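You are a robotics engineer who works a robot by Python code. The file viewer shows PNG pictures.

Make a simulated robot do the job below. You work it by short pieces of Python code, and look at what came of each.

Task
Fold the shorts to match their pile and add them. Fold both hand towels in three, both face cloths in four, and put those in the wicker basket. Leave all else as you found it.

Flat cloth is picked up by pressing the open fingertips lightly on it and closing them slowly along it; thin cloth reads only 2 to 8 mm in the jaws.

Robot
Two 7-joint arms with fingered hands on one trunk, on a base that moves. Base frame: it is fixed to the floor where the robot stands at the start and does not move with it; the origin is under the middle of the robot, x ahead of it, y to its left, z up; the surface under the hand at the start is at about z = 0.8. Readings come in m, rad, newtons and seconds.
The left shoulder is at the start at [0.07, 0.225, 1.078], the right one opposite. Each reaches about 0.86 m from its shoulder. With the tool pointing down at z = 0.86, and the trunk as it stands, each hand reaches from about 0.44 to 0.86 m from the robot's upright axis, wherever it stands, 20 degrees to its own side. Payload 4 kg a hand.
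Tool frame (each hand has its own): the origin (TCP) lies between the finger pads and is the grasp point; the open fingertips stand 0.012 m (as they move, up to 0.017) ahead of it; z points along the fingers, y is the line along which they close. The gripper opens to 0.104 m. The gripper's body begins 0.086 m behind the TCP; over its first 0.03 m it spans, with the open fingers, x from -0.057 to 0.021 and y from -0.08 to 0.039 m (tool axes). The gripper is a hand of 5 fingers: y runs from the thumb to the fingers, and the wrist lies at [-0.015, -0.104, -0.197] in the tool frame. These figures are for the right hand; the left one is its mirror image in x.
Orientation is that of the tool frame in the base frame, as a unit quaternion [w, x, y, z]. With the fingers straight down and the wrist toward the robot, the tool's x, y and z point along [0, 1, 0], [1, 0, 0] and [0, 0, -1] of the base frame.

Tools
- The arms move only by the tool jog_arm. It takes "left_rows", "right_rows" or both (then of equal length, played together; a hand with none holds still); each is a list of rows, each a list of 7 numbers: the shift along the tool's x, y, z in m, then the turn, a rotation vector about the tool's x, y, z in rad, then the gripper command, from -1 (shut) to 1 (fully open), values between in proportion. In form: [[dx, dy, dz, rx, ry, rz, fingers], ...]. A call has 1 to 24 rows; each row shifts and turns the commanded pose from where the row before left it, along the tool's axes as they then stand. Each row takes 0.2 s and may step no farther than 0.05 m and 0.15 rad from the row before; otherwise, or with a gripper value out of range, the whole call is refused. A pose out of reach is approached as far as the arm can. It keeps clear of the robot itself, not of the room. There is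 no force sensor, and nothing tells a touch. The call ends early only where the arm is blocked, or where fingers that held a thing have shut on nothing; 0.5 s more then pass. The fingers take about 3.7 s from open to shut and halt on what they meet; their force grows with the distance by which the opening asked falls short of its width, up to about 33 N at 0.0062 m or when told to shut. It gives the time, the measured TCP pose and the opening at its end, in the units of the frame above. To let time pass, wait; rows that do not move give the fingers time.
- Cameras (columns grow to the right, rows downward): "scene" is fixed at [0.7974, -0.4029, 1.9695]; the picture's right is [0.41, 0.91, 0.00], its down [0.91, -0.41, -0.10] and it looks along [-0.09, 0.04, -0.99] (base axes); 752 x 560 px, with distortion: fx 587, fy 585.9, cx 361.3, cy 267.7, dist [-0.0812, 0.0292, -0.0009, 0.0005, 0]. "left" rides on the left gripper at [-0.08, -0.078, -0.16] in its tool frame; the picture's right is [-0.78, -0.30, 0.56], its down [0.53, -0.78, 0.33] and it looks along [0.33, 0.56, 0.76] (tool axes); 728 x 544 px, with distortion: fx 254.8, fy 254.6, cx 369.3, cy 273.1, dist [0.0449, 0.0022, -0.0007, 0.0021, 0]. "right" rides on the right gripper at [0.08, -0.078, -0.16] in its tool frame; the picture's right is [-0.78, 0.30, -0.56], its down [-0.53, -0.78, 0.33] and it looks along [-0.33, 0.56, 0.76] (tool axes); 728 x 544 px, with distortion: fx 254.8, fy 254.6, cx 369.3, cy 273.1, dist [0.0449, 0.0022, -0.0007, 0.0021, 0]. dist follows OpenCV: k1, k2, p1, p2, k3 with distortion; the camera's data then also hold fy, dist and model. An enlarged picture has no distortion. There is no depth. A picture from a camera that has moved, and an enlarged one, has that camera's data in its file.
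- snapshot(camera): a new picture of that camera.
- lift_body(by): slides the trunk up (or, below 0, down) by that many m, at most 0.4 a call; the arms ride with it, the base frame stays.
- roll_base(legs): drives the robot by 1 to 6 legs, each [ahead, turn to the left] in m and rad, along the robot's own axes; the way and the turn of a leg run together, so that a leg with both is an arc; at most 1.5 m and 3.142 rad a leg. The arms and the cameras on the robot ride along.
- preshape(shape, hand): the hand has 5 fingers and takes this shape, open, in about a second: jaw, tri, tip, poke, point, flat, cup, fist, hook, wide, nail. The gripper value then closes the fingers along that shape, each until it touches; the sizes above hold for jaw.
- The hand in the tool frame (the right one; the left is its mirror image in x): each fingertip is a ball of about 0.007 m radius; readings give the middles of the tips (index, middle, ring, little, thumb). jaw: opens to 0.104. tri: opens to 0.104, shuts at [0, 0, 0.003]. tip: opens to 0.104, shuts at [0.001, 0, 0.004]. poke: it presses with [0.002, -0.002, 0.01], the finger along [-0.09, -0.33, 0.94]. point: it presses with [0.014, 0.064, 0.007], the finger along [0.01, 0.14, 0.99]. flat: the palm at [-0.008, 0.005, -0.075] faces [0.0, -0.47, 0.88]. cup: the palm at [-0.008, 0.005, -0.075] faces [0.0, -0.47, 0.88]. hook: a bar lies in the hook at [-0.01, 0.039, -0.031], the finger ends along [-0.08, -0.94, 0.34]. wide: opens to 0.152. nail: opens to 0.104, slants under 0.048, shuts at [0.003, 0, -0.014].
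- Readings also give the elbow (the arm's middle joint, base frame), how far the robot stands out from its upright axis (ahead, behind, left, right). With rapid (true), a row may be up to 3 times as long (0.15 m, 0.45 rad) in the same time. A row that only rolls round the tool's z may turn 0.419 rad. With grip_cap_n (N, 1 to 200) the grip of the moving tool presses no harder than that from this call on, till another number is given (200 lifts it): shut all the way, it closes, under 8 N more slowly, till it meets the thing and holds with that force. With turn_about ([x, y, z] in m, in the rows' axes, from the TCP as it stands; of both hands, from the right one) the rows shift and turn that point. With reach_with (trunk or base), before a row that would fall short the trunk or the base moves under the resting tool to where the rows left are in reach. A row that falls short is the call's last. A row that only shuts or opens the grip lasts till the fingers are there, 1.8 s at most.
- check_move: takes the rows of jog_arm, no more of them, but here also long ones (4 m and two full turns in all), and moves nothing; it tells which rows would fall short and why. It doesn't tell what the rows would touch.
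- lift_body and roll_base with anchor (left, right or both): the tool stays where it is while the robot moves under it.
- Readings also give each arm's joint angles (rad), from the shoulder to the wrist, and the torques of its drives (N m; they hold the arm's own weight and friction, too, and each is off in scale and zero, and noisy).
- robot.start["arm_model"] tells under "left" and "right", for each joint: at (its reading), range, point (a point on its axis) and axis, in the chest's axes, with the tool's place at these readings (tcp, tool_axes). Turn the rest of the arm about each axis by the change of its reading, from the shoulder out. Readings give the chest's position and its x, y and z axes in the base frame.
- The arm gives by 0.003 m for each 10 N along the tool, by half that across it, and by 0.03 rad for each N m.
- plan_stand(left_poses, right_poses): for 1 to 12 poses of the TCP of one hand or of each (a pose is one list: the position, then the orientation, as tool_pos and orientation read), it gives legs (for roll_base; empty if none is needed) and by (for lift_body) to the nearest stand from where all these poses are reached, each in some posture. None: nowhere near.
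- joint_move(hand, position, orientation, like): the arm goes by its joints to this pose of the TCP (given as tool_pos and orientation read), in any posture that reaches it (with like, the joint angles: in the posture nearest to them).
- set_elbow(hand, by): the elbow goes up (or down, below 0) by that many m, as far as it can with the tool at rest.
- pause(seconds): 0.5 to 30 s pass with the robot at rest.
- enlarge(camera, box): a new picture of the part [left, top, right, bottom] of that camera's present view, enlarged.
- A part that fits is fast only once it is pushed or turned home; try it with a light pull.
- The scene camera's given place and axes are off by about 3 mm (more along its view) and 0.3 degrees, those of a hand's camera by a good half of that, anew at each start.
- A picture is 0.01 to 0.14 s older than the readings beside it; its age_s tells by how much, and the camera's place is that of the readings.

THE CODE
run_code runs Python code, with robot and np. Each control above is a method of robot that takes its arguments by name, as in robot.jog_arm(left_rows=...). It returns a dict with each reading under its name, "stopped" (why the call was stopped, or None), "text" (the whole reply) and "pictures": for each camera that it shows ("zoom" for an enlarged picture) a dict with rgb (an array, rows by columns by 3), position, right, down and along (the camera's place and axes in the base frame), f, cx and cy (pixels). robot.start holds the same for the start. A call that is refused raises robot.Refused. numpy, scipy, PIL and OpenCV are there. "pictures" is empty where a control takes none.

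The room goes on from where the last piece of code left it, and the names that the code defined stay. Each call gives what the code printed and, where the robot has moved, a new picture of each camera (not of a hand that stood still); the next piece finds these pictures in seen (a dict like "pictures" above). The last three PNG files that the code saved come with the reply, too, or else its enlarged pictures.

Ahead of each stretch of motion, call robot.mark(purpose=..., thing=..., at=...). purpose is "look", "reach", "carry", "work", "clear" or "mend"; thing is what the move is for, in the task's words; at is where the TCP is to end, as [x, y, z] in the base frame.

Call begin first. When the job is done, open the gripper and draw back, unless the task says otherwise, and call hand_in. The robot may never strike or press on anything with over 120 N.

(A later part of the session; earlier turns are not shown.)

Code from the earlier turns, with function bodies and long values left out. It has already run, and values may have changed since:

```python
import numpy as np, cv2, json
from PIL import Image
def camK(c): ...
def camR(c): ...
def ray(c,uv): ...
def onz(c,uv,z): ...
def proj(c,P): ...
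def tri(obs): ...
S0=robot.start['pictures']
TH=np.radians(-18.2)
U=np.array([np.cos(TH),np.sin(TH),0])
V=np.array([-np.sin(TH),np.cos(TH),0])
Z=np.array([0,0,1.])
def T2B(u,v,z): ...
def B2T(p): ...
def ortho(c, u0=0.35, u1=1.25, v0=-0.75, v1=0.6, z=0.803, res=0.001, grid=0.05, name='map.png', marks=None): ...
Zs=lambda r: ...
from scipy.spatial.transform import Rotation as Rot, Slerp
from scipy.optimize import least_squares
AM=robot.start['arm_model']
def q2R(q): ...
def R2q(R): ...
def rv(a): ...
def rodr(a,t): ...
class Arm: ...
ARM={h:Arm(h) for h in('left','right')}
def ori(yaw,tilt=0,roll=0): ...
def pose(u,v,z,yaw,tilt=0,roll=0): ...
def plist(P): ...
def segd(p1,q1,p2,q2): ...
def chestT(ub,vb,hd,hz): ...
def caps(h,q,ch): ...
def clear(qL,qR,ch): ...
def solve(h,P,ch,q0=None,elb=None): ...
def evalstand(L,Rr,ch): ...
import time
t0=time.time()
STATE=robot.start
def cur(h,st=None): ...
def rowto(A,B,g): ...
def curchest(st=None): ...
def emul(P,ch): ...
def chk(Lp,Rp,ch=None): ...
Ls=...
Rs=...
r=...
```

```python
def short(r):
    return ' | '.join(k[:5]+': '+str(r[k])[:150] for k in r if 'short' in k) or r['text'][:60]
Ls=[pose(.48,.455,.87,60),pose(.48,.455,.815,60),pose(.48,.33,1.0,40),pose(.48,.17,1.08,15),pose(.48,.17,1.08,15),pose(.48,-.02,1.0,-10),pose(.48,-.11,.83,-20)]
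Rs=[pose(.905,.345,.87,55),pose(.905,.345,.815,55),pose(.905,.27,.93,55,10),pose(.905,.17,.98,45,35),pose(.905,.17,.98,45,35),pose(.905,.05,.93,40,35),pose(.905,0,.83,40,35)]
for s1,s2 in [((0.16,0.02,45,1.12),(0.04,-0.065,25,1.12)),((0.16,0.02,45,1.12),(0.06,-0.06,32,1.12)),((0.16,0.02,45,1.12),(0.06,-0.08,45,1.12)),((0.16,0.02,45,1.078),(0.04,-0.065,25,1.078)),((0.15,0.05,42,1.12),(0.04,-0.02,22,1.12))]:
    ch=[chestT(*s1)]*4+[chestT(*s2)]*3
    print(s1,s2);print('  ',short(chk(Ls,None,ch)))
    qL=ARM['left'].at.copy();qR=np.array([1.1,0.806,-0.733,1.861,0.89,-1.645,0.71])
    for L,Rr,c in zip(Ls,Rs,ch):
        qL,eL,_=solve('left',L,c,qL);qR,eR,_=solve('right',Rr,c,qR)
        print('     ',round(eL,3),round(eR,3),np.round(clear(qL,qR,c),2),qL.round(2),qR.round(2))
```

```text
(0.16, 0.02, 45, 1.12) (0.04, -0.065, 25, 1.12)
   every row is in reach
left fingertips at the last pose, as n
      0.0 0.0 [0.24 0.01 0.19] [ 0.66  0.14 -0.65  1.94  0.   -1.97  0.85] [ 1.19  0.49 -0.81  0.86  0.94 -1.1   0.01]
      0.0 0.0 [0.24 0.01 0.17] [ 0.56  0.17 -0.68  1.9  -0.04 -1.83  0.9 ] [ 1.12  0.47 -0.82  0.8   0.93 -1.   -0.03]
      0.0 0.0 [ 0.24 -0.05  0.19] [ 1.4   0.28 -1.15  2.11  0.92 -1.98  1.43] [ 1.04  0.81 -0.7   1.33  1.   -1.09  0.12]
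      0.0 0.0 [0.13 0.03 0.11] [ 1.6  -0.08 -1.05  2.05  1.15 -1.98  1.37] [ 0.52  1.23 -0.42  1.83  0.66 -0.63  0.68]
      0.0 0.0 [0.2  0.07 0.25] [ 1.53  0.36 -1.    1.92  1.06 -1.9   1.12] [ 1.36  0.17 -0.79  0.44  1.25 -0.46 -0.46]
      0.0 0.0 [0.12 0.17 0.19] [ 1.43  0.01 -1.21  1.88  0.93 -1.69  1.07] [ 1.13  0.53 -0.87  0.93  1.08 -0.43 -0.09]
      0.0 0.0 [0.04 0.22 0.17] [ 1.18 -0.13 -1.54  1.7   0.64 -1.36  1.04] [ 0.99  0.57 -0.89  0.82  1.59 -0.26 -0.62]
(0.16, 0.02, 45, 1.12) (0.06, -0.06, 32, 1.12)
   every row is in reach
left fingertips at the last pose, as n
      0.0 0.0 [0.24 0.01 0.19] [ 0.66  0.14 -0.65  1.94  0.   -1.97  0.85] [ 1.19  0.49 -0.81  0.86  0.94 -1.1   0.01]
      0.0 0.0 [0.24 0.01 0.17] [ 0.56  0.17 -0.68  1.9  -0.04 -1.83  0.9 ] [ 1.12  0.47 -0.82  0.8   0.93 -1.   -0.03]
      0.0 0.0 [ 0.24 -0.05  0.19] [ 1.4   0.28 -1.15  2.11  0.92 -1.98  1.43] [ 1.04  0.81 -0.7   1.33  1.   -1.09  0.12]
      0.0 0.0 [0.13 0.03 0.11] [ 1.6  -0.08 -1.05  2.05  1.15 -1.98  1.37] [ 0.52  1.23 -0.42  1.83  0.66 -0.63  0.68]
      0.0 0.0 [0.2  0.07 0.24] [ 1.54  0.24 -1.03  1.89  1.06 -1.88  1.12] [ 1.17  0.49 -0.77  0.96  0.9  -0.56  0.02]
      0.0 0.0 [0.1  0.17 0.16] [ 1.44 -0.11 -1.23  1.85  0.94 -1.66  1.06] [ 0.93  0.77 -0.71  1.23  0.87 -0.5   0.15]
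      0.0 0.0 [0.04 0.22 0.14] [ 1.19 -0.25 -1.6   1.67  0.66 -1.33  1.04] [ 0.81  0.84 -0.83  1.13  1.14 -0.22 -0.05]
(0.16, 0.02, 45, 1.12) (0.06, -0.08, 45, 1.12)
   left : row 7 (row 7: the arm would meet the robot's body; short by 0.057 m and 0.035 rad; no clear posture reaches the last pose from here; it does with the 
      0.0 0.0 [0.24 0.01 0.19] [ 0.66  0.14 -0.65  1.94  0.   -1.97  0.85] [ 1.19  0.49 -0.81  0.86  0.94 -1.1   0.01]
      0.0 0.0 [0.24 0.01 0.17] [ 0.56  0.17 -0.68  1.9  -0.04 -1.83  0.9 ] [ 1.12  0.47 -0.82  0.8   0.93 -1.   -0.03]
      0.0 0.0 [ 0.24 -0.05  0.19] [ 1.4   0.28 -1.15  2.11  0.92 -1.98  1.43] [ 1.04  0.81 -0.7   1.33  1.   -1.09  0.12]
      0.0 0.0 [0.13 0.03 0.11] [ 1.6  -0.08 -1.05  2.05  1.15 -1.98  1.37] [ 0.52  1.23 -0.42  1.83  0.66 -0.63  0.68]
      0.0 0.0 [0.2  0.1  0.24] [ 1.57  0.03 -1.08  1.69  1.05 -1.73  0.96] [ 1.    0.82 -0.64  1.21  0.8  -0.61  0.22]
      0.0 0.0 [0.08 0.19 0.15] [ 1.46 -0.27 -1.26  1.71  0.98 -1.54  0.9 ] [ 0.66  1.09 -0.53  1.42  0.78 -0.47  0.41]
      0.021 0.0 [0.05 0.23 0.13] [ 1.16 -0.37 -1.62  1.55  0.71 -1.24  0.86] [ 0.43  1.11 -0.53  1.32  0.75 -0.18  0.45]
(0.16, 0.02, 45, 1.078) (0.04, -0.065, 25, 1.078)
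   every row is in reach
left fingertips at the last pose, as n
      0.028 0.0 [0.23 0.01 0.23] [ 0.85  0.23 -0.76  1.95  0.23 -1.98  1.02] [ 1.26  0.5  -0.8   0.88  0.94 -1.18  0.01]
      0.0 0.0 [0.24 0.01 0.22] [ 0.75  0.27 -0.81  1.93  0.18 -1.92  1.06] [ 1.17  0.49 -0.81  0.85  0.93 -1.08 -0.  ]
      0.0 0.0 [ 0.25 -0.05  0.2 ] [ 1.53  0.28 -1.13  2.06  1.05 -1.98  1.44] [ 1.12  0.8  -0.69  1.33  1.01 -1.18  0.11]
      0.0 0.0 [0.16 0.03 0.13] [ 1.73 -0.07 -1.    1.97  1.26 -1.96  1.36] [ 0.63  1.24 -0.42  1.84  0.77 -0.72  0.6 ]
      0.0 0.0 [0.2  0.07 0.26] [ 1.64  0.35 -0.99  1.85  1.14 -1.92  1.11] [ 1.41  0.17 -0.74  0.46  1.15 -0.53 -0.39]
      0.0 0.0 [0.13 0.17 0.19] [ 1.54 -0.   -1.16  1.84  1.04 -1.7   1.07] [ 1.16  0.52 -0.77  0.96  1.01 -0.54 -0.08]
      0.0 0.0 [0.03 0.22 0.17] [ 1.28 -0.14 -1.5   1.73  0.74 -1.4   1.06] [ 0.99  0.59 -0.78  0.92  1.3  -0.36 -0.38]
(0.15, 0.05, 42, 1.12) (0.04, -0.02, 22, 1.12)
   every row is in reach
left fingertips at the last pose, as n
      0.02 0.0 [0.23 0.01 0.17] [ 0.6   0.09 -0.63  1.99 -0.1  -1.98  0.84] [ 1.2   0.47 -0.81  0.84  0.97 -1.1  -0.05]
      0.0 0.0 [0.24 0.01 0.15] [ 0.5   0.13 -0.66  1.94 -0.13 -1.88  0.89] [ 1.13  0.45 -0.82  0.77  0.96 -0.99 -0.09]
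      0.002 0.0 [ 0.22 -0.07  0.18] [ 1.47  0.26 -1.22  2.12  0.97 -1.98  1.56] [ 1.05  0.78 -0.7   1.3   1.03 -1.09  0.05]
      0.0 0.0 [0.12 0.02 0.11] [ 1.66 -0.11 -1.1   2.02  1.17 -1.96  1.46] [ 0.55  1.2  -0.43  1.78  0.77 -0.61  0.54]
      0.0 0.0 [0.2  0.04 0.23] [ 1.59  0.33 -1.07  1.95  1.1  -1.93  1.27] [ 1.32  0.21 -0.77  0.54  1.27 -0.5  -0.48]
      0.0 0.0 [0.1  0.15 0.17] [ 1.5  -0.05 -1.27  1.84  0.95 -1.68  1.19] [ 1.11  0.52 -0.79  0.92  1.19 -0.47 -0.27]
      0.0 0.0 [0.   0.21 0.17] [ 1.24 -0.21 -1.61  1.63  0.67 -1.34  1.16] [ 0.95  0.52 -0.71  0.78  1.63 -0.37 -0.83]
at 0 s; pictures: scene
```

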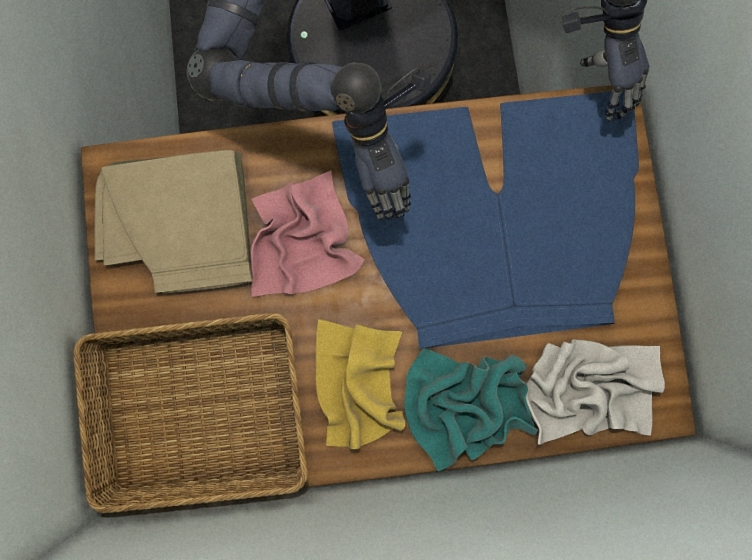

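```python
def interp(A,B,t):
    return (A[0]+(B[0]-A[0])*t, A[1]@rv(Rot.from_matrix(A[1].T@B[1]).as_rotvec()*t))
def dense(Ps,n=4):
    out=[Ps[0]]
    for a,b in zip(Ps[:-1],Ps[1:]): out+= [interp(a,b,(i+1)/n) for i in range(n)]
    return out
def simpath(Ls,Rs,chs,qL,qR,verbose=True):
    for i in range(len(Ls)):
        worst=np.array([9.,9,9]);e=0
        for t in ([1] if i==0 else [.25,.5,.75,1]):
            L=interp(Ls[i-1],Ls[i],t) if i else Ls[0];Rr=interp(Rs[i-1],Rs[i],t) if i else Rs[0]
            c=interp(chs[i-1],chs[i],t) if i else chs[0]
            qL,eL,PL=solve('left',L,c,qL);qR,eR,PR=solve('right',Rr,c,qR); e=max(e,eL,eR)
            worst=np.minimum(worst,clear(qL,qR,c))
        if verbose: print(i,'err',round(e,3),'arm/wall/body',worst.round(2),'eL',B2T(c[0]+c[1]@PL[3]).round(2),'eR',B2T(c[0]+c[1]@PR[3]).round(2),qL.round(1),qR.round(1))
    return qL,qR
Ls=[pose(.48,.40,.92,55,10),pose(.48,.455,.815,60),pose(.48,.33,0.98,45,30),pose(.48,.17,1.08,20,35),pose(.48,.17,1.08,20,35),pose(.48,-.02,1.0,-10,20),pose(.48,-.11,.83,-25,10)]
Rs=[pose(.88,.30,.92,50,10),pose(.905,.345,.815,55),pose(.905,.27,.93,55,15),pose(.905,.17,.98,45,35),pose(.905,.17,.98,45,35),pose(.905,.05,.93,40,35),pose(.905,0,.83,35,30)]
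s1=(0.15,-0.02,46,1.14);s2=(0.063,-0.087,29,1.14)
chs=[chestT(*s1)]*4+[chestT(*s2)]*3
simpath(Ls,Rs,chs,ARM['left'].at.copy(),np.array([1.1,0.806,-0.733,1.861,0.89,-1.645,0.71]))
print(short(chk(Ls,None,chs)))
q1,e,_=solve('right',Rs[0],chs[0],np.array([1.1,0.806,-0.733,1.861,0.89,-1.645,0.71]))
q0=ARM['right'].at
for t in np.linspace(0,1,9):
    p,R,P,A=ARM['right'].fk(q0+(q1-q0)*t); print(p.round(2),P[3].round(2))
print('basket corner',tri([(S0['scene'],(304,487)),(S0['right'],(541,235))]))
```

```text
0 err 0.0 arm/wall/body [0.22 0.08 0.19] eL [0.16 0.36 0.89] eR [ 0.67 -0.08  1.02] [ 0.7  0.1 -0.7  2.  -0.1 -1.9  0.8] [ 1.1  0.7 -0.8  1.2  0.8 -1.1  0.3]
1 err 0.0 arm/wall/body [0.22 0.01 0.18] eL [0.14 0.36 0.88] eR [0.63 0.04 1.05] [ 0.6  0.2 -0.7  1.8 -0.  -1.7  0.9] [ 1.2  0.3 -0.8  0.4  1.  -0.9 -0.2]
2 err 0.0 arm/wall/body [0.21 0.05 0.13] eL [0.16 0.36 0.89] eR [ 0.67 -0.12  1.02] [ 0.7  0.1 -1.   2.3 -0.4 -1.9  0.8] [ 1.   0.8 -0.7  1.3  0.9 -0.9  0.1]
3 err 0.002 arm/wall/body [0.09 0.11 0.04] eL [0.26 0.26 0.91] eR [ 0.64 -0.25  1.02] [ 0.7 -0.3 -1.   2.4 -0.3 -2.   0.5] [ 0.6  1.1 -0.5  1.7  0.6 -0.7  0.7]
4 err 0.0 arm/wall/body [0.12 0.2  0.07] eL [0.22 0.23 0.9 ] eR [ 0.54 -0.19  1.05] [ 0.7 -0.  -0.7  2.4 -0.2 -1.9  0.4] [ 1.2  0.3 -0.9  0.8  0.9 -0.5 -0. ]
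5 err 0.0 arm/wall/body [0.11 0.25 0.11] eL [0.22 0.16 0.88] eR [ 0.53 -0.29  1.  ] [ 0.6 -0.2 -0.9  2.2  0.  -1.8  0.4] [ 1.   0.6 -0.8  1.1  0.8 -0.5  0.2]
6 err 0.0 arm/wall/body [0.08 0.3  0.07] eL [0.17 0.15 0.85] eR [ 0.51 -0.31  0.97] [ 0.4 -0.2 -1.1  1.9  0.1 -1.4  0.3] [ 0.9  0.6 -0.8  1.   0.7 -0.4  0.2]
every row is in reach
left fingertips at the last pose, as n
[ 0.58 -0.25 -0.14] [ 0.29 -0.45 -0.09]
[ 0.58 -0.14 -0.11] [ 0.29 -0.45 -0.1 ]
[ 0.59 -0.08 -0.03] [ 0.3  -0.44 -0.1 ]
[ 0.62 -0.09  0.07] [ 0.3  -0.44 -0.1 ]
[ 0.69 -0.15  0.12] [ 0.3  -0.43 -0.11]
[ 0.76 -0.25  0.1 ] [ 0.3  -0.43 -0.11]
[ 0.8  -0.31  0.  ] [ 0.31 -0.42 -0.11]
[ 0.79 -0.33 -0.12] [ 0.31 -0.42 -0.12]
[ 0.74 -0.3  -0.22] [ 0.31 -0.41 -0.12]
basket corner (array([ 1.01303947, -0.61547404,  0.89964616]), [0.0023, 0.0023])
at 0 s; pictures: scene
```

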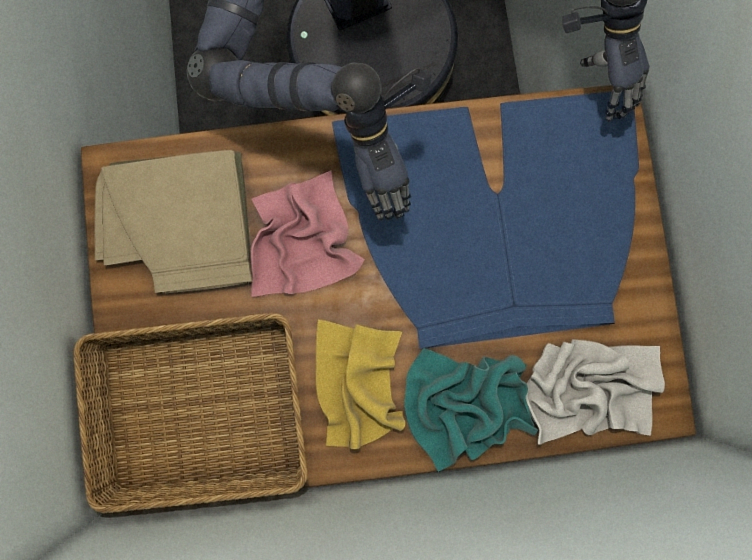

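```python
from scipy.interpolate import PchipInterpolator
CMD={h:cur(h) for h in ARM}; GR={'left':1.0,'right':1.0}; LOG=[]
def upd(r,sync=()):
    global STATE
    if 'left_tool_pos' in r: STATE=r
    for h in sync: CMD[h]=cur(h)
    if r.get('stopped'): print('STOPPED:',r['stopped'])
    return r
def rep(hs=('left','right')):
    for h in hs:
        P=cur(h); d=P[0]-CMD[h][0]; a=Rot.from_matrix(CMD[h][1].T@P[1]).magnitude()
        print(h,'T',B2T(P[0]).round(4),'dev',(B2T(d)*1000).round(1),round(a,3),'w',STATE[h+'_grip_width'],'elb',B2T(STATE[h+'_elbow']).round(2),'q',np.round(STATE[h+'_joint angles'],2))
    x,y,hd=STATE['robot x, y, heading']; print('base',B2T([x,y,0])[:2].round(3),round(np.degrees(hd-TH),1),'chest',round(STATE['chest position'][2],3),'t',STATE['time'])
def g_of(w): return float(np.clip(w/0.052-1,-1,1))
def curve(A,Ps,n=200):
    Ps=[A]+list(Ps); k=np.arange(len(Ps)); 
    fp=PchipInterpolator(k,np.array([p[0] for p in Ps])); sl=Slerp(k,Rot.from_matrix([p[1] for p in Ps]))
    return lambda s:(fp(s),sl(float(np.clip(s,0,k[-1]))).as_matrix())
def plan(L=None,R=None,gl=None,gr=None,step=0.04,ang=0.13,ease=True,nmin=1):
    W={h:w for h,w in(('left',L),('right',R)) if w}; K=len(next(iter(W.values())))
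    assert all(len(w)==K for w in W.values())
    F={h:curve(CMD[h],w) for h,w in W.items()}
    ss=np.linspace(0,K,40*K+1); cost=np.zeros(len(ss)-1)
    stp=np.broadcast_to(step,(K,))[np.minimum(ss[:-1].astype(int),K-1)]
    for h in W:
        Q=[F[h](s) for s in ss]
        c=np.array([max(np.linalg.norm(b[0]-a[0])/st,Rot.from_matrix(a[1].T@b[1]).magnitude()/ang) for a,b,st in zip(Q[:-1],Q[1:],stp)])
        cost=np.maximum(cost,c)
    cum=np.r_[0,np.cumsum(cost+1e-9)]; tot=cum[-1]
    n=max(nmin,int(np.ceil(tot+(1 if ease and tot>1.5 else 0))))
    w=np.ones(n)
    if ease and n>2: w[0]=w[-1]=0.5
    sv=np.interp(np.cumsum(w)/w.sum()*tot,cum,ss); sv[-1]=K
    out={}
    for h,g in(('left',gl),('right',gr)):
        if h not in W: continue
        if g is None: gs=np.full(n,GR[h])
        elif np.isscalar(g): gs=np.full(n,g)
        else: gs=np.interp(sv,np.arange(K+1),[GR[h]]+list(g))
        out[h]=[(F[h](s),float(x)) for s,x in zip(sv,gs)]
    return out
def play(pl,**kw):
    n=len(next(iter(pl.values()))); nch=int(np.ceil(n/24)); r=None
    for idx in np.array_split(np.arange(n),nch):
        a={}
        for h in pl:
            A=CMD[h];rows=[]
            for i in idx: rows.append(rowto(A,pl[h][i][0],pl[h][i][1]));A=pl[h][i][0]
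            a[h+'_rows']=rows
        r=robot.jog_arm(**a,**kw)
        for h in pl: CMD[h]=pl[h][idx[-1]][0];GR[h]=pl[h][idx[-1]][1]
        upd(r)
        if r.get('stopped'):
            print(r['text'][:600])
            for h in pl: CMD[h]=cur(h)
            return r
    return r
def test(pl):
    n=len(next(iter(pl.values()))); idx=np.unique(np.linspace(0,n-1,min(n,24)).round().astype(int)); a={}
    for h in pl:
        A=CMD[h];rows=[]
        for i in idx: rows.append(rowto(A,pl[h][i][0],pl[h][i][1]));A=pl[h][i][0]
        a[h+'_rows']=rows
    r=robot.check_move(**a); s=[k+': '+str(r[k]) for k in r if 'short' in k]
    return s
def go(L=None,R=None,gl=None,gr=None,step=0.04,ang=0.13,ease=True,nmin=1,check=True,**kw):
    pl=plan(L,R,gl,gr,step,ang,ease,nmin)
    if check:
        s=test(pl)
        if s: print('NOT RUN',s); raise RuntimeError('out of reach')
    return play(pl,**kw)
def mark(p,thing,P): robot.mark(purpose=p,thing=thing,at=[float(x) for x in (P[0] if isinstance(P,tuple) else P)])
mark('reach','shorts',pose(.905,.345,.815,55))
upd(robot.lift_body(by=0.062),ARM); rep()
ch1=chestT(*s1)
PR=emul(pose(.87,.30,.98,50,10),ch1)
q1,e,_=solve('right',PR,curchest(),np.array([1.1,0.806,-0.733,1.861,0.89,-1.645,0.71]));print(q1.round(2),e)
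try:
    r=upd(robot.joint_move(hand='right',position=plist(PR)[:3],orientation=plist(PR)[3:],like=[float(x) for x in q1]),['right']);rep()
except robot.Refused as ex: print('refused',ex)
```

```text
left T [0.4826 0.375  0.9544] dev [0. 0. 0.] 0.0 w 0.1035 elb [0.17 0.42 0.93] q [ 0.75  0.38 -0.33  1.92  0.42 -1.87  0.44]
right T [ 0.6321 -0.0541  1.0034] dev [0. 0. 0.] 0.0 w 0.1037 elb [ 0.42 -0.34  1.04] q [ 1.1   0.81 -0.74  1.86 -2.25  1.64 -2.43]
base [-0.002 -0.004] 18.3 chest 1.14 t 1.3
[ 1.15  0.66 -0.75  1.3   0.81 -1.19  0.33] 3.521309600884311e-08
left T [0.4824 0.3749 0.9552] dev [-0.2 -0.1  0.8] 0.0 w 0.1035 elb [0.17 0.42 0.93] q [ 0.75  0.38 -0.33  1.92  0.42 -1.87  0.44]
right T [ 0.7852 -0.0557  0.98  ] dev [0. 0. 0.] 0.0 w 0.1037 elb [ 0.43 -0.29  1.04] q [ 1.14  0.66 -0.72  1.31  0.8  -1.21  0.31]
base [-0.002 -0.004] 18.3 chest 1.14 t 6.4
at 6 s; pictures: scene, right, left
```

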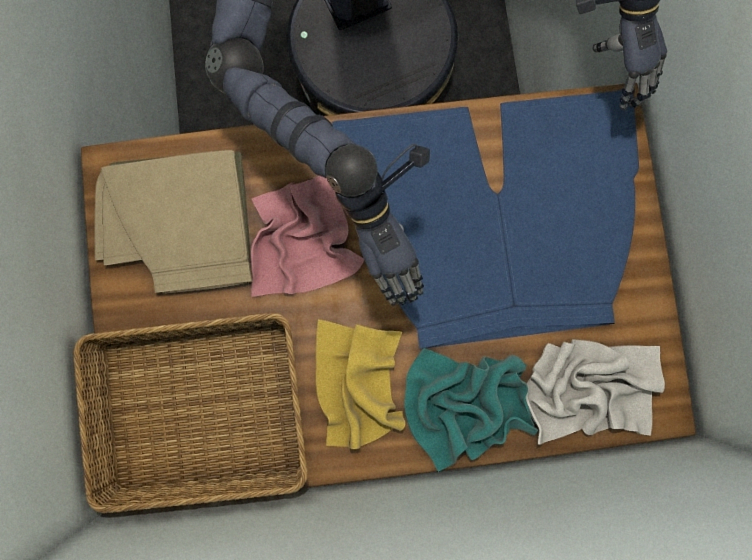

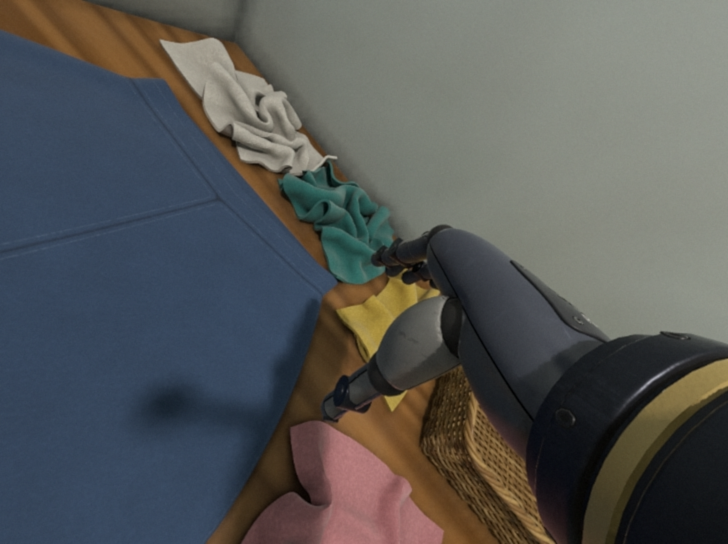

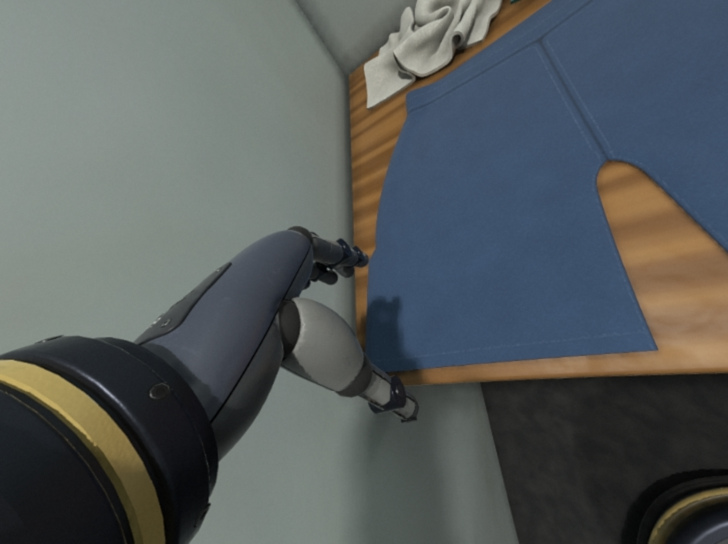

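```python
S1pics=dict(seen)
PL=emul(pose(.48,.37,.95,55,10),ch1)
mark('reach','shorts',pose(.48,.455,.815,60))
r=go(L=[PL],R=[CMD['right']],gl=g_of(0.05),gr=g_of(0.05));rep()
print(STATE['left_fingertips'],STATE['right_fingertips'],STATE['stands out'])
```

```text
left T [0.4719 0.1861 0.9511] dev [-0.2 -1.5  1.4] 0.003 w 0.0501 elb [0.24 0.4  0.99] q [ 1.07  0.29 -1.11  2.07  0.33 -2.01  1.32]
right T [ 0.7852 -0.0563  0.9798] dev [-0.  -0.6 -0.2] 0.0 w 0.0467 elb [ 0.43 -0.29  1.04] q [ 1.14  0.66 -0.72  1.31  0.8  -1.21  0.31]
base [-0.002 -0.004] 18.3 chest 1.14 t 8.1
[[-0.0056, 0.0317, 0.0039], [0.0111, 0.0323, 0.0039], [0.0272, 0.0333, 0.0001], [0.0431, 0.0355, -0.0116], [-0.0008, -0.0325, 0.0031]] [[0.0056, 0.0301, 0.0035], [-0.0111, 0.0312, 0.0037], [-0.0272, 0.0329, 0.0], [-0.0419, 0.0345, -0.0126], [0.0004, -0.0306, 0.0026]] [0.79, 0.27, 0.37, 0.5]
at 8 s; pictures: scene, right, left
```

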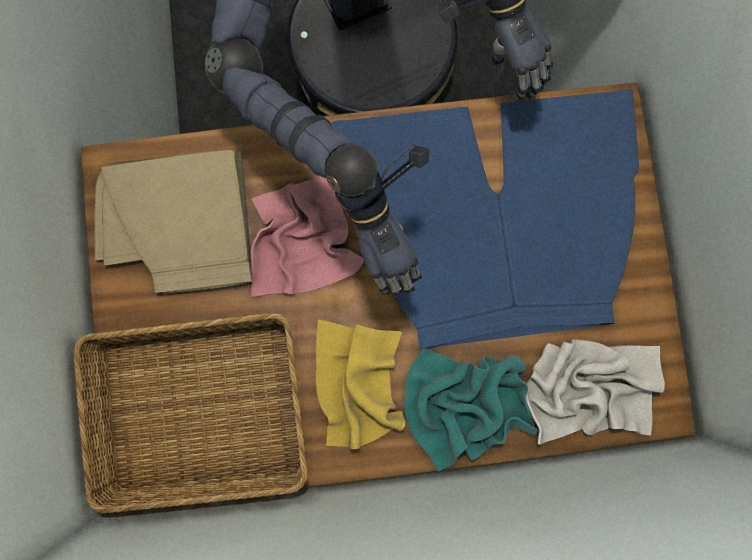

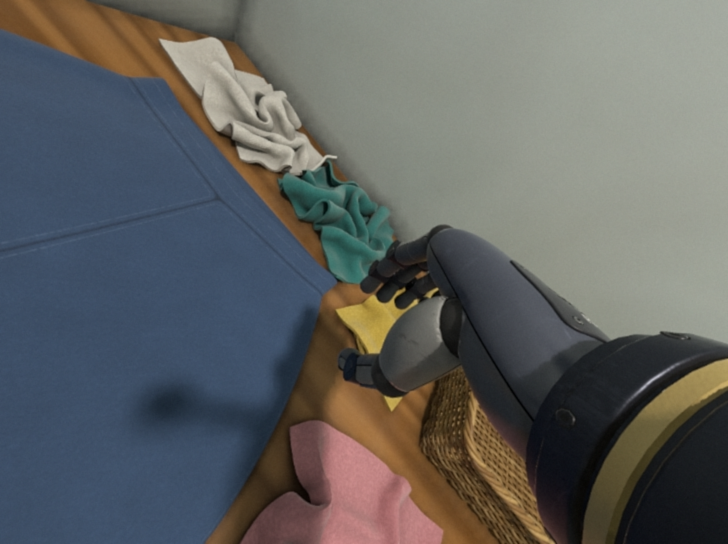

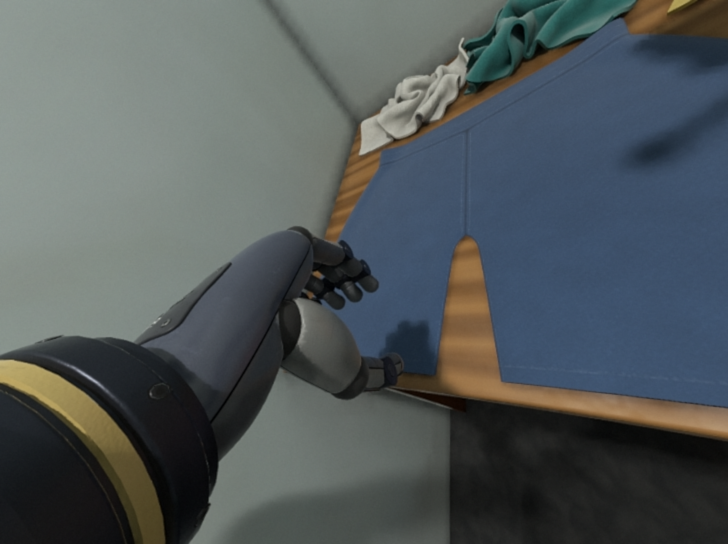

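```python
S2pics=dict(seen)
r=robot.enlarge(camera='left',box=[370,360,728,544]);z=Zs(r)
im=np.clip((z['rgb']/255.)**0.5*255,0,255).astype(np.uint8);Image.fromarray(im).save('a.png')
c=seen['left'];print(B2T(c['position']))
for uv in [(450,412),(467,411),(600,428),(720,445)]: print(B2T(onz(c,uv,0)).round(3))
ortho(seen['scene'],0.40,1.0,0.1,0.55,res=0.0007,name='b.png');
```

```text
[0.41646616 0.06713558 1.0952    ]
[0.453 0.517 0.   ]
[0.468 0.453 0.   ]
[0.493 0.088 0.   ]
[ 0.508 -0.109  0.   ]
at 8 s; pictures: a.png, b.png
```

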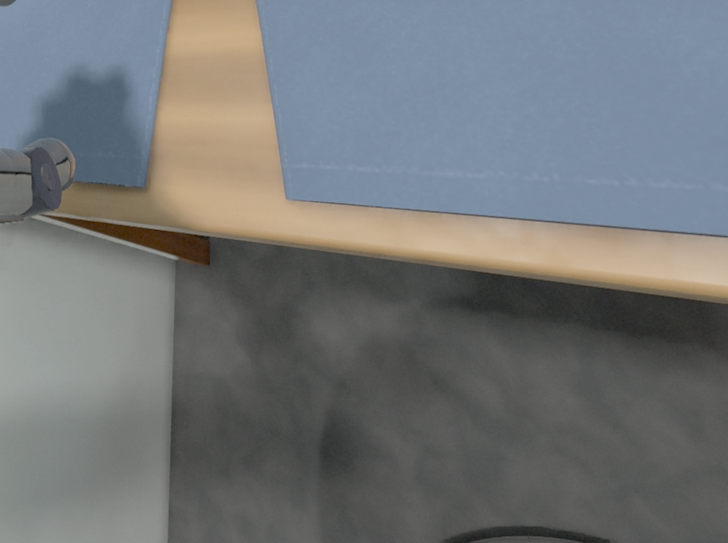

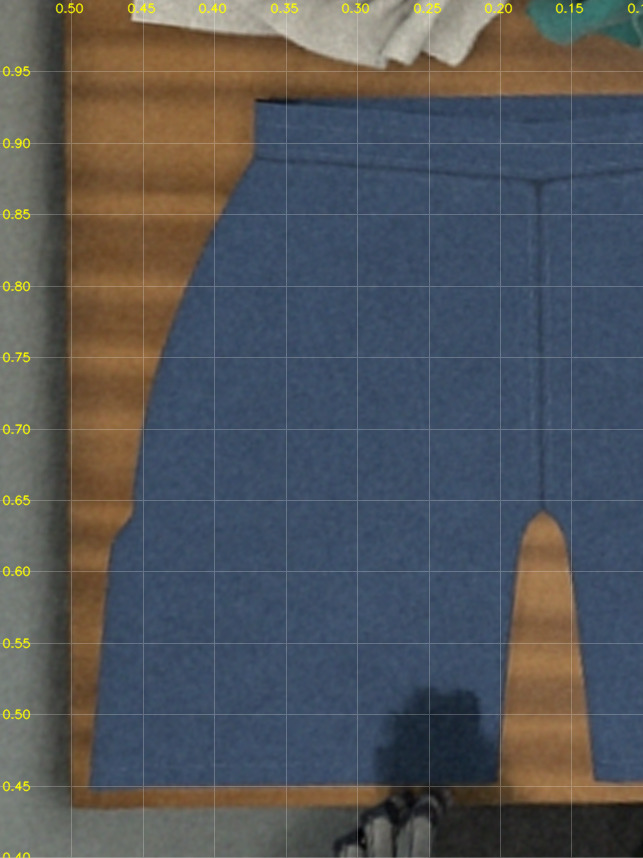

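```python
def patch(c,u,v,z,hw=0.03,res=0.0005):
    us=np.arange(hw,-hw,-res)+u;vs=np.arange(hw,-hw,-res)+v
    UU,VV=np.meshgrid(us,vs,indexing='ij');P=UU.reshape(-1,1)*U+VV.reshape(-1,1)*V+z*Z
    px=proj(c,P).reshape(len(us),len(vs),2).astype(np.float32)
    if px[...,0].min()<0 or px[...,1].min()<0 or px[...,0].max()>c['rgb'].shape[1] or px[...,1].max()>c['rgb'].shape[0]: return None
    return cv2.remap(c['rgb'],px[...,0],px[...,1],cv2.INTER_CUBIC)
def chrom(im):
    f=im.astype(np.float32)+8; g=(f[...,2]-f[...,0])/(f[...,2]+f[...,0]); return cv2.GaussianBlur(g,(0,0),2.5)
feats=[(0.642,0.17),(0.451,0.202),(0.454,0.133),(0.929,0.371),(0.934,-0.025),(0.455,-0.149),(0.985,0.457),(0.751,-0.115),(0.559,-0.162),(0.449,0.487),(0.898,-0.056),(1.158,0.413)]
cams=[('right',S0['right']),('left',S0['left']),('right',S1pics['right']),('left',S1pics['left']),('left',S2pics['left'])]
OBS=[]
for fi,(u,v) in enumerate(feats):
    ref=S2pics['scene'] if fi in(9,) else S0['scene']
    a=patch(ref,u,v,0.805,0.022)
    for h,c in cams:
        b=patch(c,u,v,0.805,0.04)
        if b is None: continue
        m=cv2.matchTemplate(chrom(b),chrom(a),cv2.TM_CCOEFF_NORMED);_,mx,_,(x,y)=cv2.minMaxLoc(m)
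        du=-(y-36)*0.0005;dv=-(x-36)*0.0005
        if mx>0.95:
            OBS.append((fi,h,c,proj(c,T2B(u+du,v+dv,0.805))[0]));print(fi,h,round(mx,3),du,dv)
```

```text
0 right 0.993 0.0055 0.0025
0 left 0.993 0.005 0.0055
0 left 0.997 0.005 0.004
2 left 0.987 0.006500000000000001 0.004
3 right 0.98 0.0165 0.013000000000000001
4 right 0.972 0.0095 0.0025
4 right 0.972 0.01 0.003
6 left 0.953 0.01 0.0085
6 right 0.975 0.0095 0.0115
6 left 0.964 0.0095 0.008
7 right 0.971 0.008 0.0035
at 8 s; pictures: none, as the robot has not moved
```

```python
OBS=[]
for fi,(u,v) in enumerate(feats):
    ref=S2pics['scene'] if fi in(9,) else S0['scene']
    a=patch(ref,u,v,0.805,0.016)
    for h,c in cams:
        b=patch(c,u+0.007,v+0.004,0.805,0.03)
        if b is None: continue
        m=cv2.matchTemplate(chrom(b),chrom(a),cv2.TM_CCOEFF_NORMED);_,mx,_,(x,y)=cv2.minMaxLoc(m)
        du=-(y-28)*0.0005+0.007;dv=-(x-28)*0.0005+0.004
        if mx>0.9 and 0<x<56 and 0<y<56:
            OBS.append((fi,h,c,proj(c,T2B(u+du,v+dv,0.805))[0]));print(fi,h,round(mx,2),round(du,4),round(dv,4),end=' ; ')
def corr(c,d):
    R=camR(c); c2=dict(c); c2['position']=np.array(c['position'])+R.T@d[:3]; R2=rv(d[3:])@R
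    c2['right'],c2['down'],c2['along']=R2; return c2
def resid(x):
    D={'scene':x[0:6],'left':x[6:12],'right':x[12:18]}; z=x[18]; out=[]
    sc=corr(S0['scene'],D['scene'])
    for fi,h,c,uv in OBS:
        zz=z+(0.002 if fi>=6 and fi!=9 else 0)
        P=onz(sc,proj(S0['scene'],T2B(*feats[fi],0.805))[0],zz)
        out+=list((proj(corr(c,D[h]),P)[0]-uv)/0.8)
    out+=list(x[0:6]/np.array([.003,.003,.005,.005,.005,.005]))+list(x[6:12]/np.array([.0018]*3+[.003]*3))+list(x[12:18]/np.array([.0018]*3+[.003]*3))
    return np.array(out)
x0=np.zeros(19);x0[18]=0.805
sol=least_squares(resid,x0,loss='soft_l1',x_scale=0.003);print();print(sol.x.round(4),np.abs(sol.fun).mean())
print(np.sqrt(np.diag(np.linalg.inv(sol.jac.T@sol.jac))).round(4))
CORR={'scene':sol.x[0:6],'left':sol.x[6:12],'right':sol.x[12:18]}
def C(name,pics=None): return corr((pics or seen)[name],CORR[name])
for f in feats: print(f,B2T(onz(C('scene'),proj(S0['scene'],T2B(*f,0.803))[0],sol.x[18])).round(4))
```

```text
0 right 0.99 0.0055 0.0025 ; 0 left 0.99 0.004 0.0055 ; 0 left 0.99 0.005 0.0055 ; 0 left 1.0 0.005 0.004 ; 1 left 0.99 0.0075 0.0025 ; 2 left 0.99 0.0075 0.004 ; 3 right 0.99 0.018 0.014 ; 4 right 0.98 0.0105 0.0025 ; 4 right 0.98 0.01 0.003 ; 6 left 0.96 0.0105 0.0075 ; 6 right 0.98 0.01 0.011 ; 6 left 0.96 0.0105 0.0075 ; 6 left 0.94 0.0135 0.012 ; 7 right 0.93 0.007 0.0035 ; 
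[ 0.000e+00 -5.000e-04 -1.700e-03  5.500e-03 -3.400e-03  2.900e-03
 -9.000e-04 -0.000e+00 -2.400e-03  2.800e-03 -2.800e-03  1.000e-04
 -8.000e-04 -1.000e-04  8.000e-04  1.800e-03  1.900e-03  3.000e-03
  8.043e-01] 0.6839577471858421
[0.0028 0.0029 0.0038 0.0027 0.0026 0.0025 0.0016 0.0016 0.002  0.003
 0.0033 0.0025 0.0017 0.0016 0.0016 0.003  0.0031 0.0029 0.002 ]
(0.642, 0.17) [0.6477 0.1731 0.8043]
(0.451, 0.202) [0.457  0.2043 0.8043]
(0.454, 0.133) [0.4603 0.1353 0.8043]
(0.929, 0.371) [0.9343 0.3758 0.8043]
(0.934, -0.025) [ 0.9403 -0.0211  0.8043]
(0.455, -0.149) [ 0.4623 -0.1464  0.8043]
(0.985, 0.457) [0.9903 0.4624 0.8043]
(0.751, -0.115) [ 0.7575 -0.1117  0.8043]
(0.559, -0.162) [ 0.566  -0.1591  0.8043]
(0.449, 0.487) [0.454  0.4895 0.8043]
(0.898, -0.056) [ 0.9043 -0.0522  0.8043]
(1.158, 0.413) [1.164  0.4192 0.8043]
at 8 s; pictures: none, as the robot has not moved
```

```python
def swivel(h,P,ch,q0,n=13,d=0.12):
    out=[]
    for sgn in(-1,1):
        q=np.array(q0,float)
        for i in range(n):
            c,Cc=ch;p=Cc.T@(P[0]-c);R=Cc.T@P[1]
            A_=ARM[h];rg=A_.rng.copy();A_.rng=rg+np.array([-1,1])
            q,e,Pp=A_.ik(p,R,q);A_.rng=rg
            pp,RR,Pp,A=A_.fk(q);J=np.vstack([np.cross(A,pp-Pp).T,A.T]);nv=np.linalg.svd(J)[2][-1]
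            Je=np.cross(A,Pp[3]-Pp).T;Je[:,3:]=0
            if i==0: nv*=np.sign((Je@nv)[2])*sgn
            else: nv*=np.sign(nv@prev)
            prev=nv
            out.append((sgn*i,q.copy(),B2T(c+Cc@Pp[3]),np.minimum(q-rg[:,0],rg[:,1]-q).min()))
            q=q+nv*d
    return sorted(out,key=lambda x:x[0])
for P in [pose(.48,.37,.95,55,10),pose(.48,.42,.88,58,5),pose(.485,.46,.815,60)]:
    print()
    for i,q,e,m in swivel('left',P,ch1,STATE['left_joint angles'],d=0.2)[::2]: print(i,q.round(2),e.round(2),round(m,2))
```

```text
-12 [ 0.28 -0.67 -0.32  2.07 -0.85 -1.61  0.02] [0.25 0.11 0.9 ] -0.27
-10 [ 0.38 -0.45 -0.42  2.07 -0.69 -1.78  0.21] [0.23 0.17 0.87] -0.05
-8 [ 0.49 -0.25 -0.54  2.07 -0.5  -1.92  0.41] [0.22 0.24 0.87] 0.09
-6 [ 0.61 -0.07 -0.66  2.07 -0.3  -2.01  0.63] [0.2  0.31 0.88] 0.0
-4 [ 0.75  0.08 -0.79  2.07 -0.08 -2.05  0.86] [0.19 0.36 0.91] -0.04
-2 [ 0.89  0.2  -0.94  2.07  0.13 -2.04  1.1 ] [0.18 0.41 0.95] -0.03
0 [ 1.06  0.3  -1.11  2.07  0.33 -1.99  1.31] [0.18 0.45 0.99] 0.01
1 [ 1.16  0.34 -1.2   2.07  0.43 -1.96  1.42] [0.17 0.46 1.02] 0.05
3 [ 1.36  0.39 -1.4   2.07  0.6  -1.85  1.61] [0.17 0.48 1.08] 0.15
5 [ 1.57  0.41 -1.62  2.07  0.75 -1.72  1.77] [0.17 0.49 1.14] 0.28
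7 [ 1.79  0.37 -1.84  2.07  0.88 -1.57  1.92] [0.18 0.48 1.2 ] 0.44
9 [ 2.    0.3  -2.05  2.07  0.98 -1.38  2.06] [0.18 0.45 1.27] 0.44
11 [ 2.2   0.17 -2.24  2.07  1.08 -1.18  2.19] [0.2  0.41 1.32] 0.32

-12 [ 0.31 -0.63 -0.1   1.93 -0.75 -1.48  0.04] [0.25 0.12 0.89] -0.23
-10 [ 0.35 -0.4  -0.25  1.93 -0.6  -1.64  0.23] [0.22 0.18 0.86] -0.0
-8 [ 0.43 -0.19 -0.4   1.93 -0.42 -1.75  0.43] [0.19 0.25 0.85] 0.21
-6 [ 0.52 -0.   -0.55  1.93 -0.23 -1.83  0.65] [0.17 0.31 0.86] 0.18
-4 [ 0.65  0.16 -0.72  1.93 -0.03 -1.86  0.87] [0.15 0.36 0.89] 0.15
-2 [ 0.79  0.3  -0.9   1.93  0.16 -1.84  1.09] [0.14 0.41 0.92] 0.17
0 [ 0.96  0.4  -1.11  1.93  0.34 -1.79  1.3 ] [0.14 0.45 0.97] 0.22
1 [ 1.06  0.44 -1.22  1.93  0.42 -1.75  1.39] [0.14 0.47 1.  ] 0.25
3 [ 1.26  0.48 -1.45  1.93  0.57 -1.66  1.57] [0.14 0.49 1.05] 0.35
5 [ 1.47  0.48 -1.69  1.93  0.7  -1.54  1.72] [0.15 0.5  1.11] 0.46
7 [ 1.68  0.44 -1.93  1.93  0.82 -1.4   1.87] [0.16 0.49 1.17] 0.59
9 [ 1.88  0.34 -2.16  1.93  0.92 -1.24  2.02] [0.18 0.47 1.23] 0.4
11 [ 2.05  0.2  -2.37  1.93  1.01 -1.05  2.16] [0.2  0.44 1.28] 0.19

-12 [ 0.38 -0.59  0.09  1.73 -0.7  -1.37  0.06] [0.25 0.15 0.89] -0.19
-10 [ 0.38 -0.38 -0.1   1.73 -0.54 -1.51  0.24] [0.22 0.19 0.86] 0.02
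-8 [ 0.42 -0.17 -0.28  1.73 -0.37 -1.6   0.44] [0.19 0.25 0.85] 0.23
-6 [ 0.5   0.02 -0.47  1.73 -0.18 -1.66  0.65] [0.16 0.31 0.86] 0.34
-4 [ 0.6   0.19 -0.66  1.73  0.01 -1.68  0.86] [0.14 0.36 0.88] 0.33
-2 [ 0.74  0.32 -0.87  1.73  0.2  -1.66  1.07] [0.13 0.41 0.91] 0.35
0 [ 0.91  0.43 -1.11  1.73  0.37 -1.6   1.26] [0.12 0.45 0.96] 0.4
1 [ 1.    0.46 -1.23  1.73  0.44 -1.57  1.35] [0.12 0.46 0.98] 0.44
3 [ 1.19  0.5  -1.48  1.73  0.59 -1.47  1.51] [0.13 0.48 1.03] 0.53
5 [ 1.39  0.49 -1.74  1.73  0.71 -1.36  1.66] [0.14 0.5  1.08] 0.65
7 [ 1.59  0.44 -2.    1.73  0.83 -1.22  1.8 ] [0.16 0.49 1.14] 0.57
9 [ 1.77  0.34 -2.24  1.73  0.93 -1.07  1.95] [0.19 0.48 1.19] 0.32
11 [ 1.92  0.19 -2.47  1.73  1.02 -0.88  2.09] [0.22 0.45 1.24] 0.09
at 8 s; pictures: none, as the robot has not moved
```

```python
PL=emul(pose(.485,.385,.885,57,0),ch1)
r=go(L=[PL]);rep(['left'])
dz=0.875-STATE['left_elbow'][2]
r=upd(robot.set_elbow(hand='left',by=float(dz)));print(r['text'][:200]);rep(['left']);print(STATE['stands out'])
c0,C0=curchest();e=C0.T@(np.array(STATE['left_elbow'])-c0);print('elbow at stand',B2T(ch1[0]+ch1[1]@e))
```

```text
left T [0.4834 0.1982 0.8856] dev [-0.1 -0.3  0.4] 0.008 w 0.0501 elb [0.22 0.4  0.96] q [ 0.96  0.31 -1.07  1.92  0.4  -1.89  1.3 ]
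base [-0.002 -0.004] 18.3 chest 1.14 t 9.1
time: 10.4
left_tool_pos: [0.5207, 0.0374, 0.8859]
left_orientation: [0.0, 0.634, 0.773, -0.002]
left_grip_width: 0.0501
left_shape: jaw
left_fingertips: [[-0.0056, 0.0317, 0.0039], [0.0111, 0.0323, 0
left T [0.483  0.1982 0.8859] dev [-0.5 -0.4  0.7] 0.006 w 0.0501 elb [0.19 0.29 0.88] q [ 0.61  0.   -0.65  1.92 -0.12 -1.97  0.77]
base [-0.002 -0.004] 18.3 chest 1.14 t 10.4
[0.79, 0.27, 0.31, 0.49]
elbow at stand [0.18416327 0.32779858 0.8782    ]
at 10 s; pictures: scene, left
```

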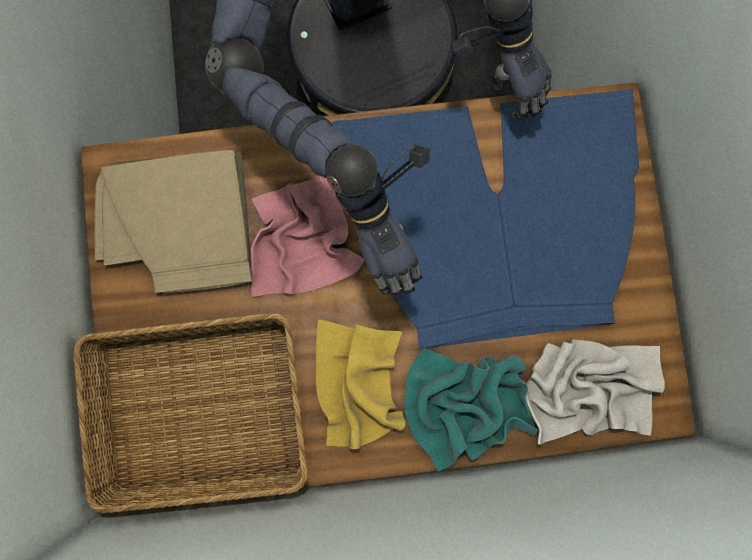

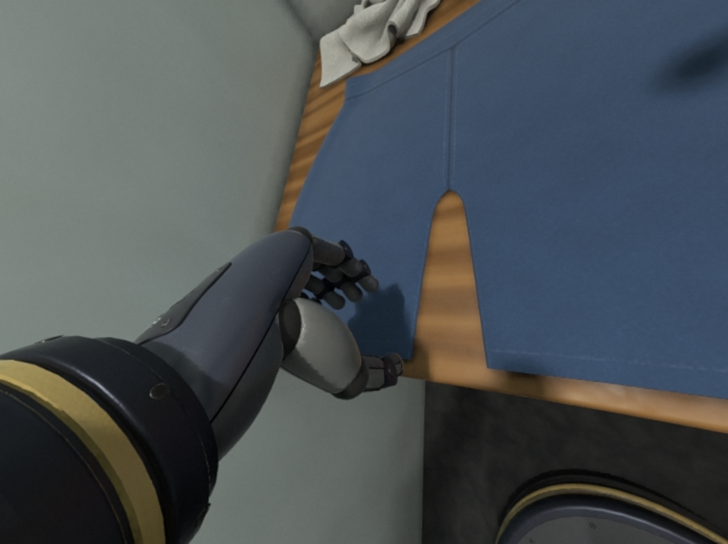

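```python
def basenow():
    x,y,hd=STATE['robot x, y, heading']; p=B2T([x,y,0]); return p[0],p[1],np.degrees(hd-TH)
def legs_to(u,v,hd,back=None):
    u0,v0,h0=basenow(); d=np.hypot(u-u0,v-v0); a=np.degrees(np.arctan2(v-v0,u-u0))
    w=lambda x:(x+180)%360-180
    if back is None: back=abs(w(a-h0))>90
    if back: a=w(a+180);d=-d
    return [[0.0,float(np.radians(w(a-h0)))],[float(d),0.0],[0.0,float(np.radians(w(hd-a)))]]
def roll(legs,anchor=None):
    r=robot.roll_base(legs=legs,**({'anchor':anchor} if anchor else {})); upd(r,ARM); rep(); return r
lg=legs_to(0.152,-0.018,46);print(lg)
r=roll(lg)
```

```text
[[0.0, -0.40972407428938373], [0.15417317223122654, 0.0], [0.0, 0.893925606343807]]
left T [0.4804 0.3951 0.8864] dev [0. 0. 0.] 0.0 w 0.0501 elb [0.18 0.33 0.88] q [ 0.61  0.   -0.66  1.92 -0.12 -1.96  0.78]
right T [0.8678 0.3204 0.9799] dev [0. 0. 0.] 0.0 w 0.0497 elb [ 0.68 -0.06  1.04] q [ 1.13  0.66 -0.72  1.31  0.8  -1.2   0.31]
base [ 0.157 -0.015] 47.4 chest 1.14 t 15.7
at 16 s; pictures: scene, right, left
```

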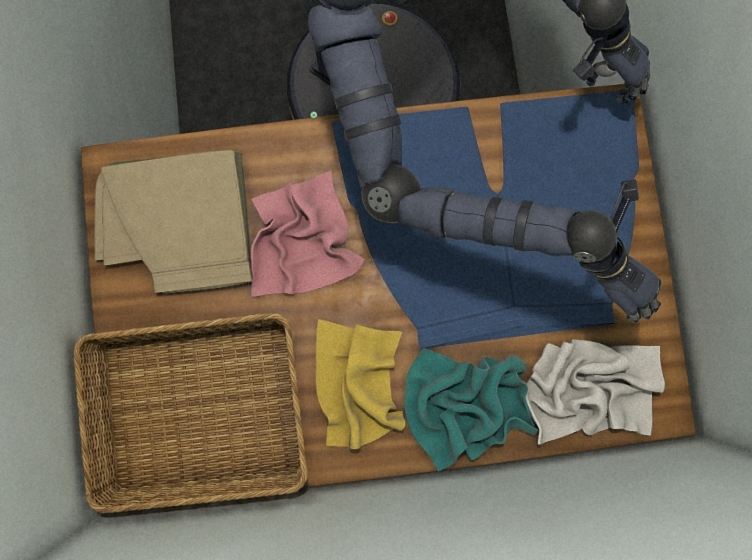

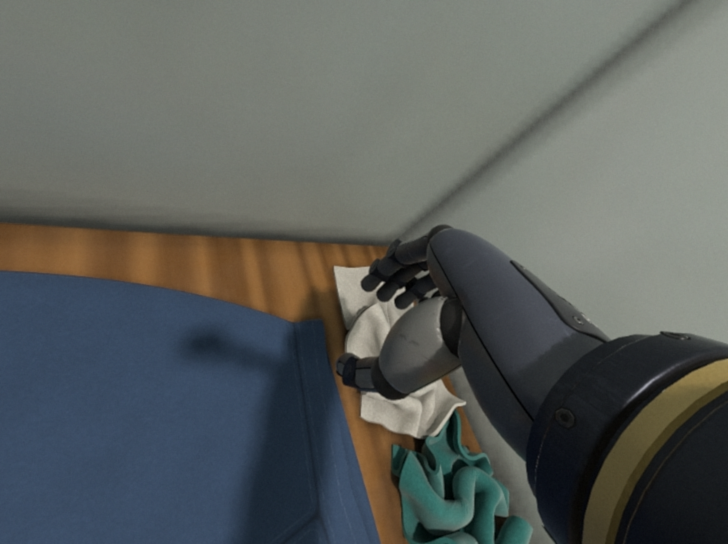

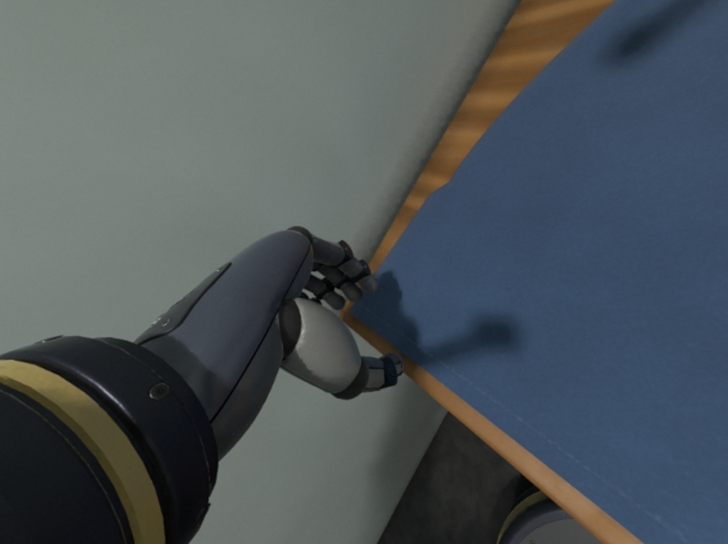

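```python
cl,cr=C('left'),C('right')
print('hem corner',B2T(onz(cl,(351,314),0.804)).round(4),'waist corner',B2T(onz(cr,(323,321),0.804)).round(4))
print('wall foot',B2T(onz(cl,(446,414),0)).round(3),B2T(onz(cl,(381,540),0)).round(3))
ortho(cl,0.42,0.66,0.30,0.54,z=0.804,res=0.0004,grid=0.02,name='a.png');ortho(cr,0.78,1.02,0.26,0.54,z=0.804,res=0.0004,grid=0.02,name='b.png');
```

```text
hem corner [0.4536 0.4843 0.804 ] waist corner [0.9445 0.3704 0.804 ]
wall foot [0.209 0.511 0.   ] [-0.28   0.497  0.   ]
at 16 s; pictures: a.png, b.png
```

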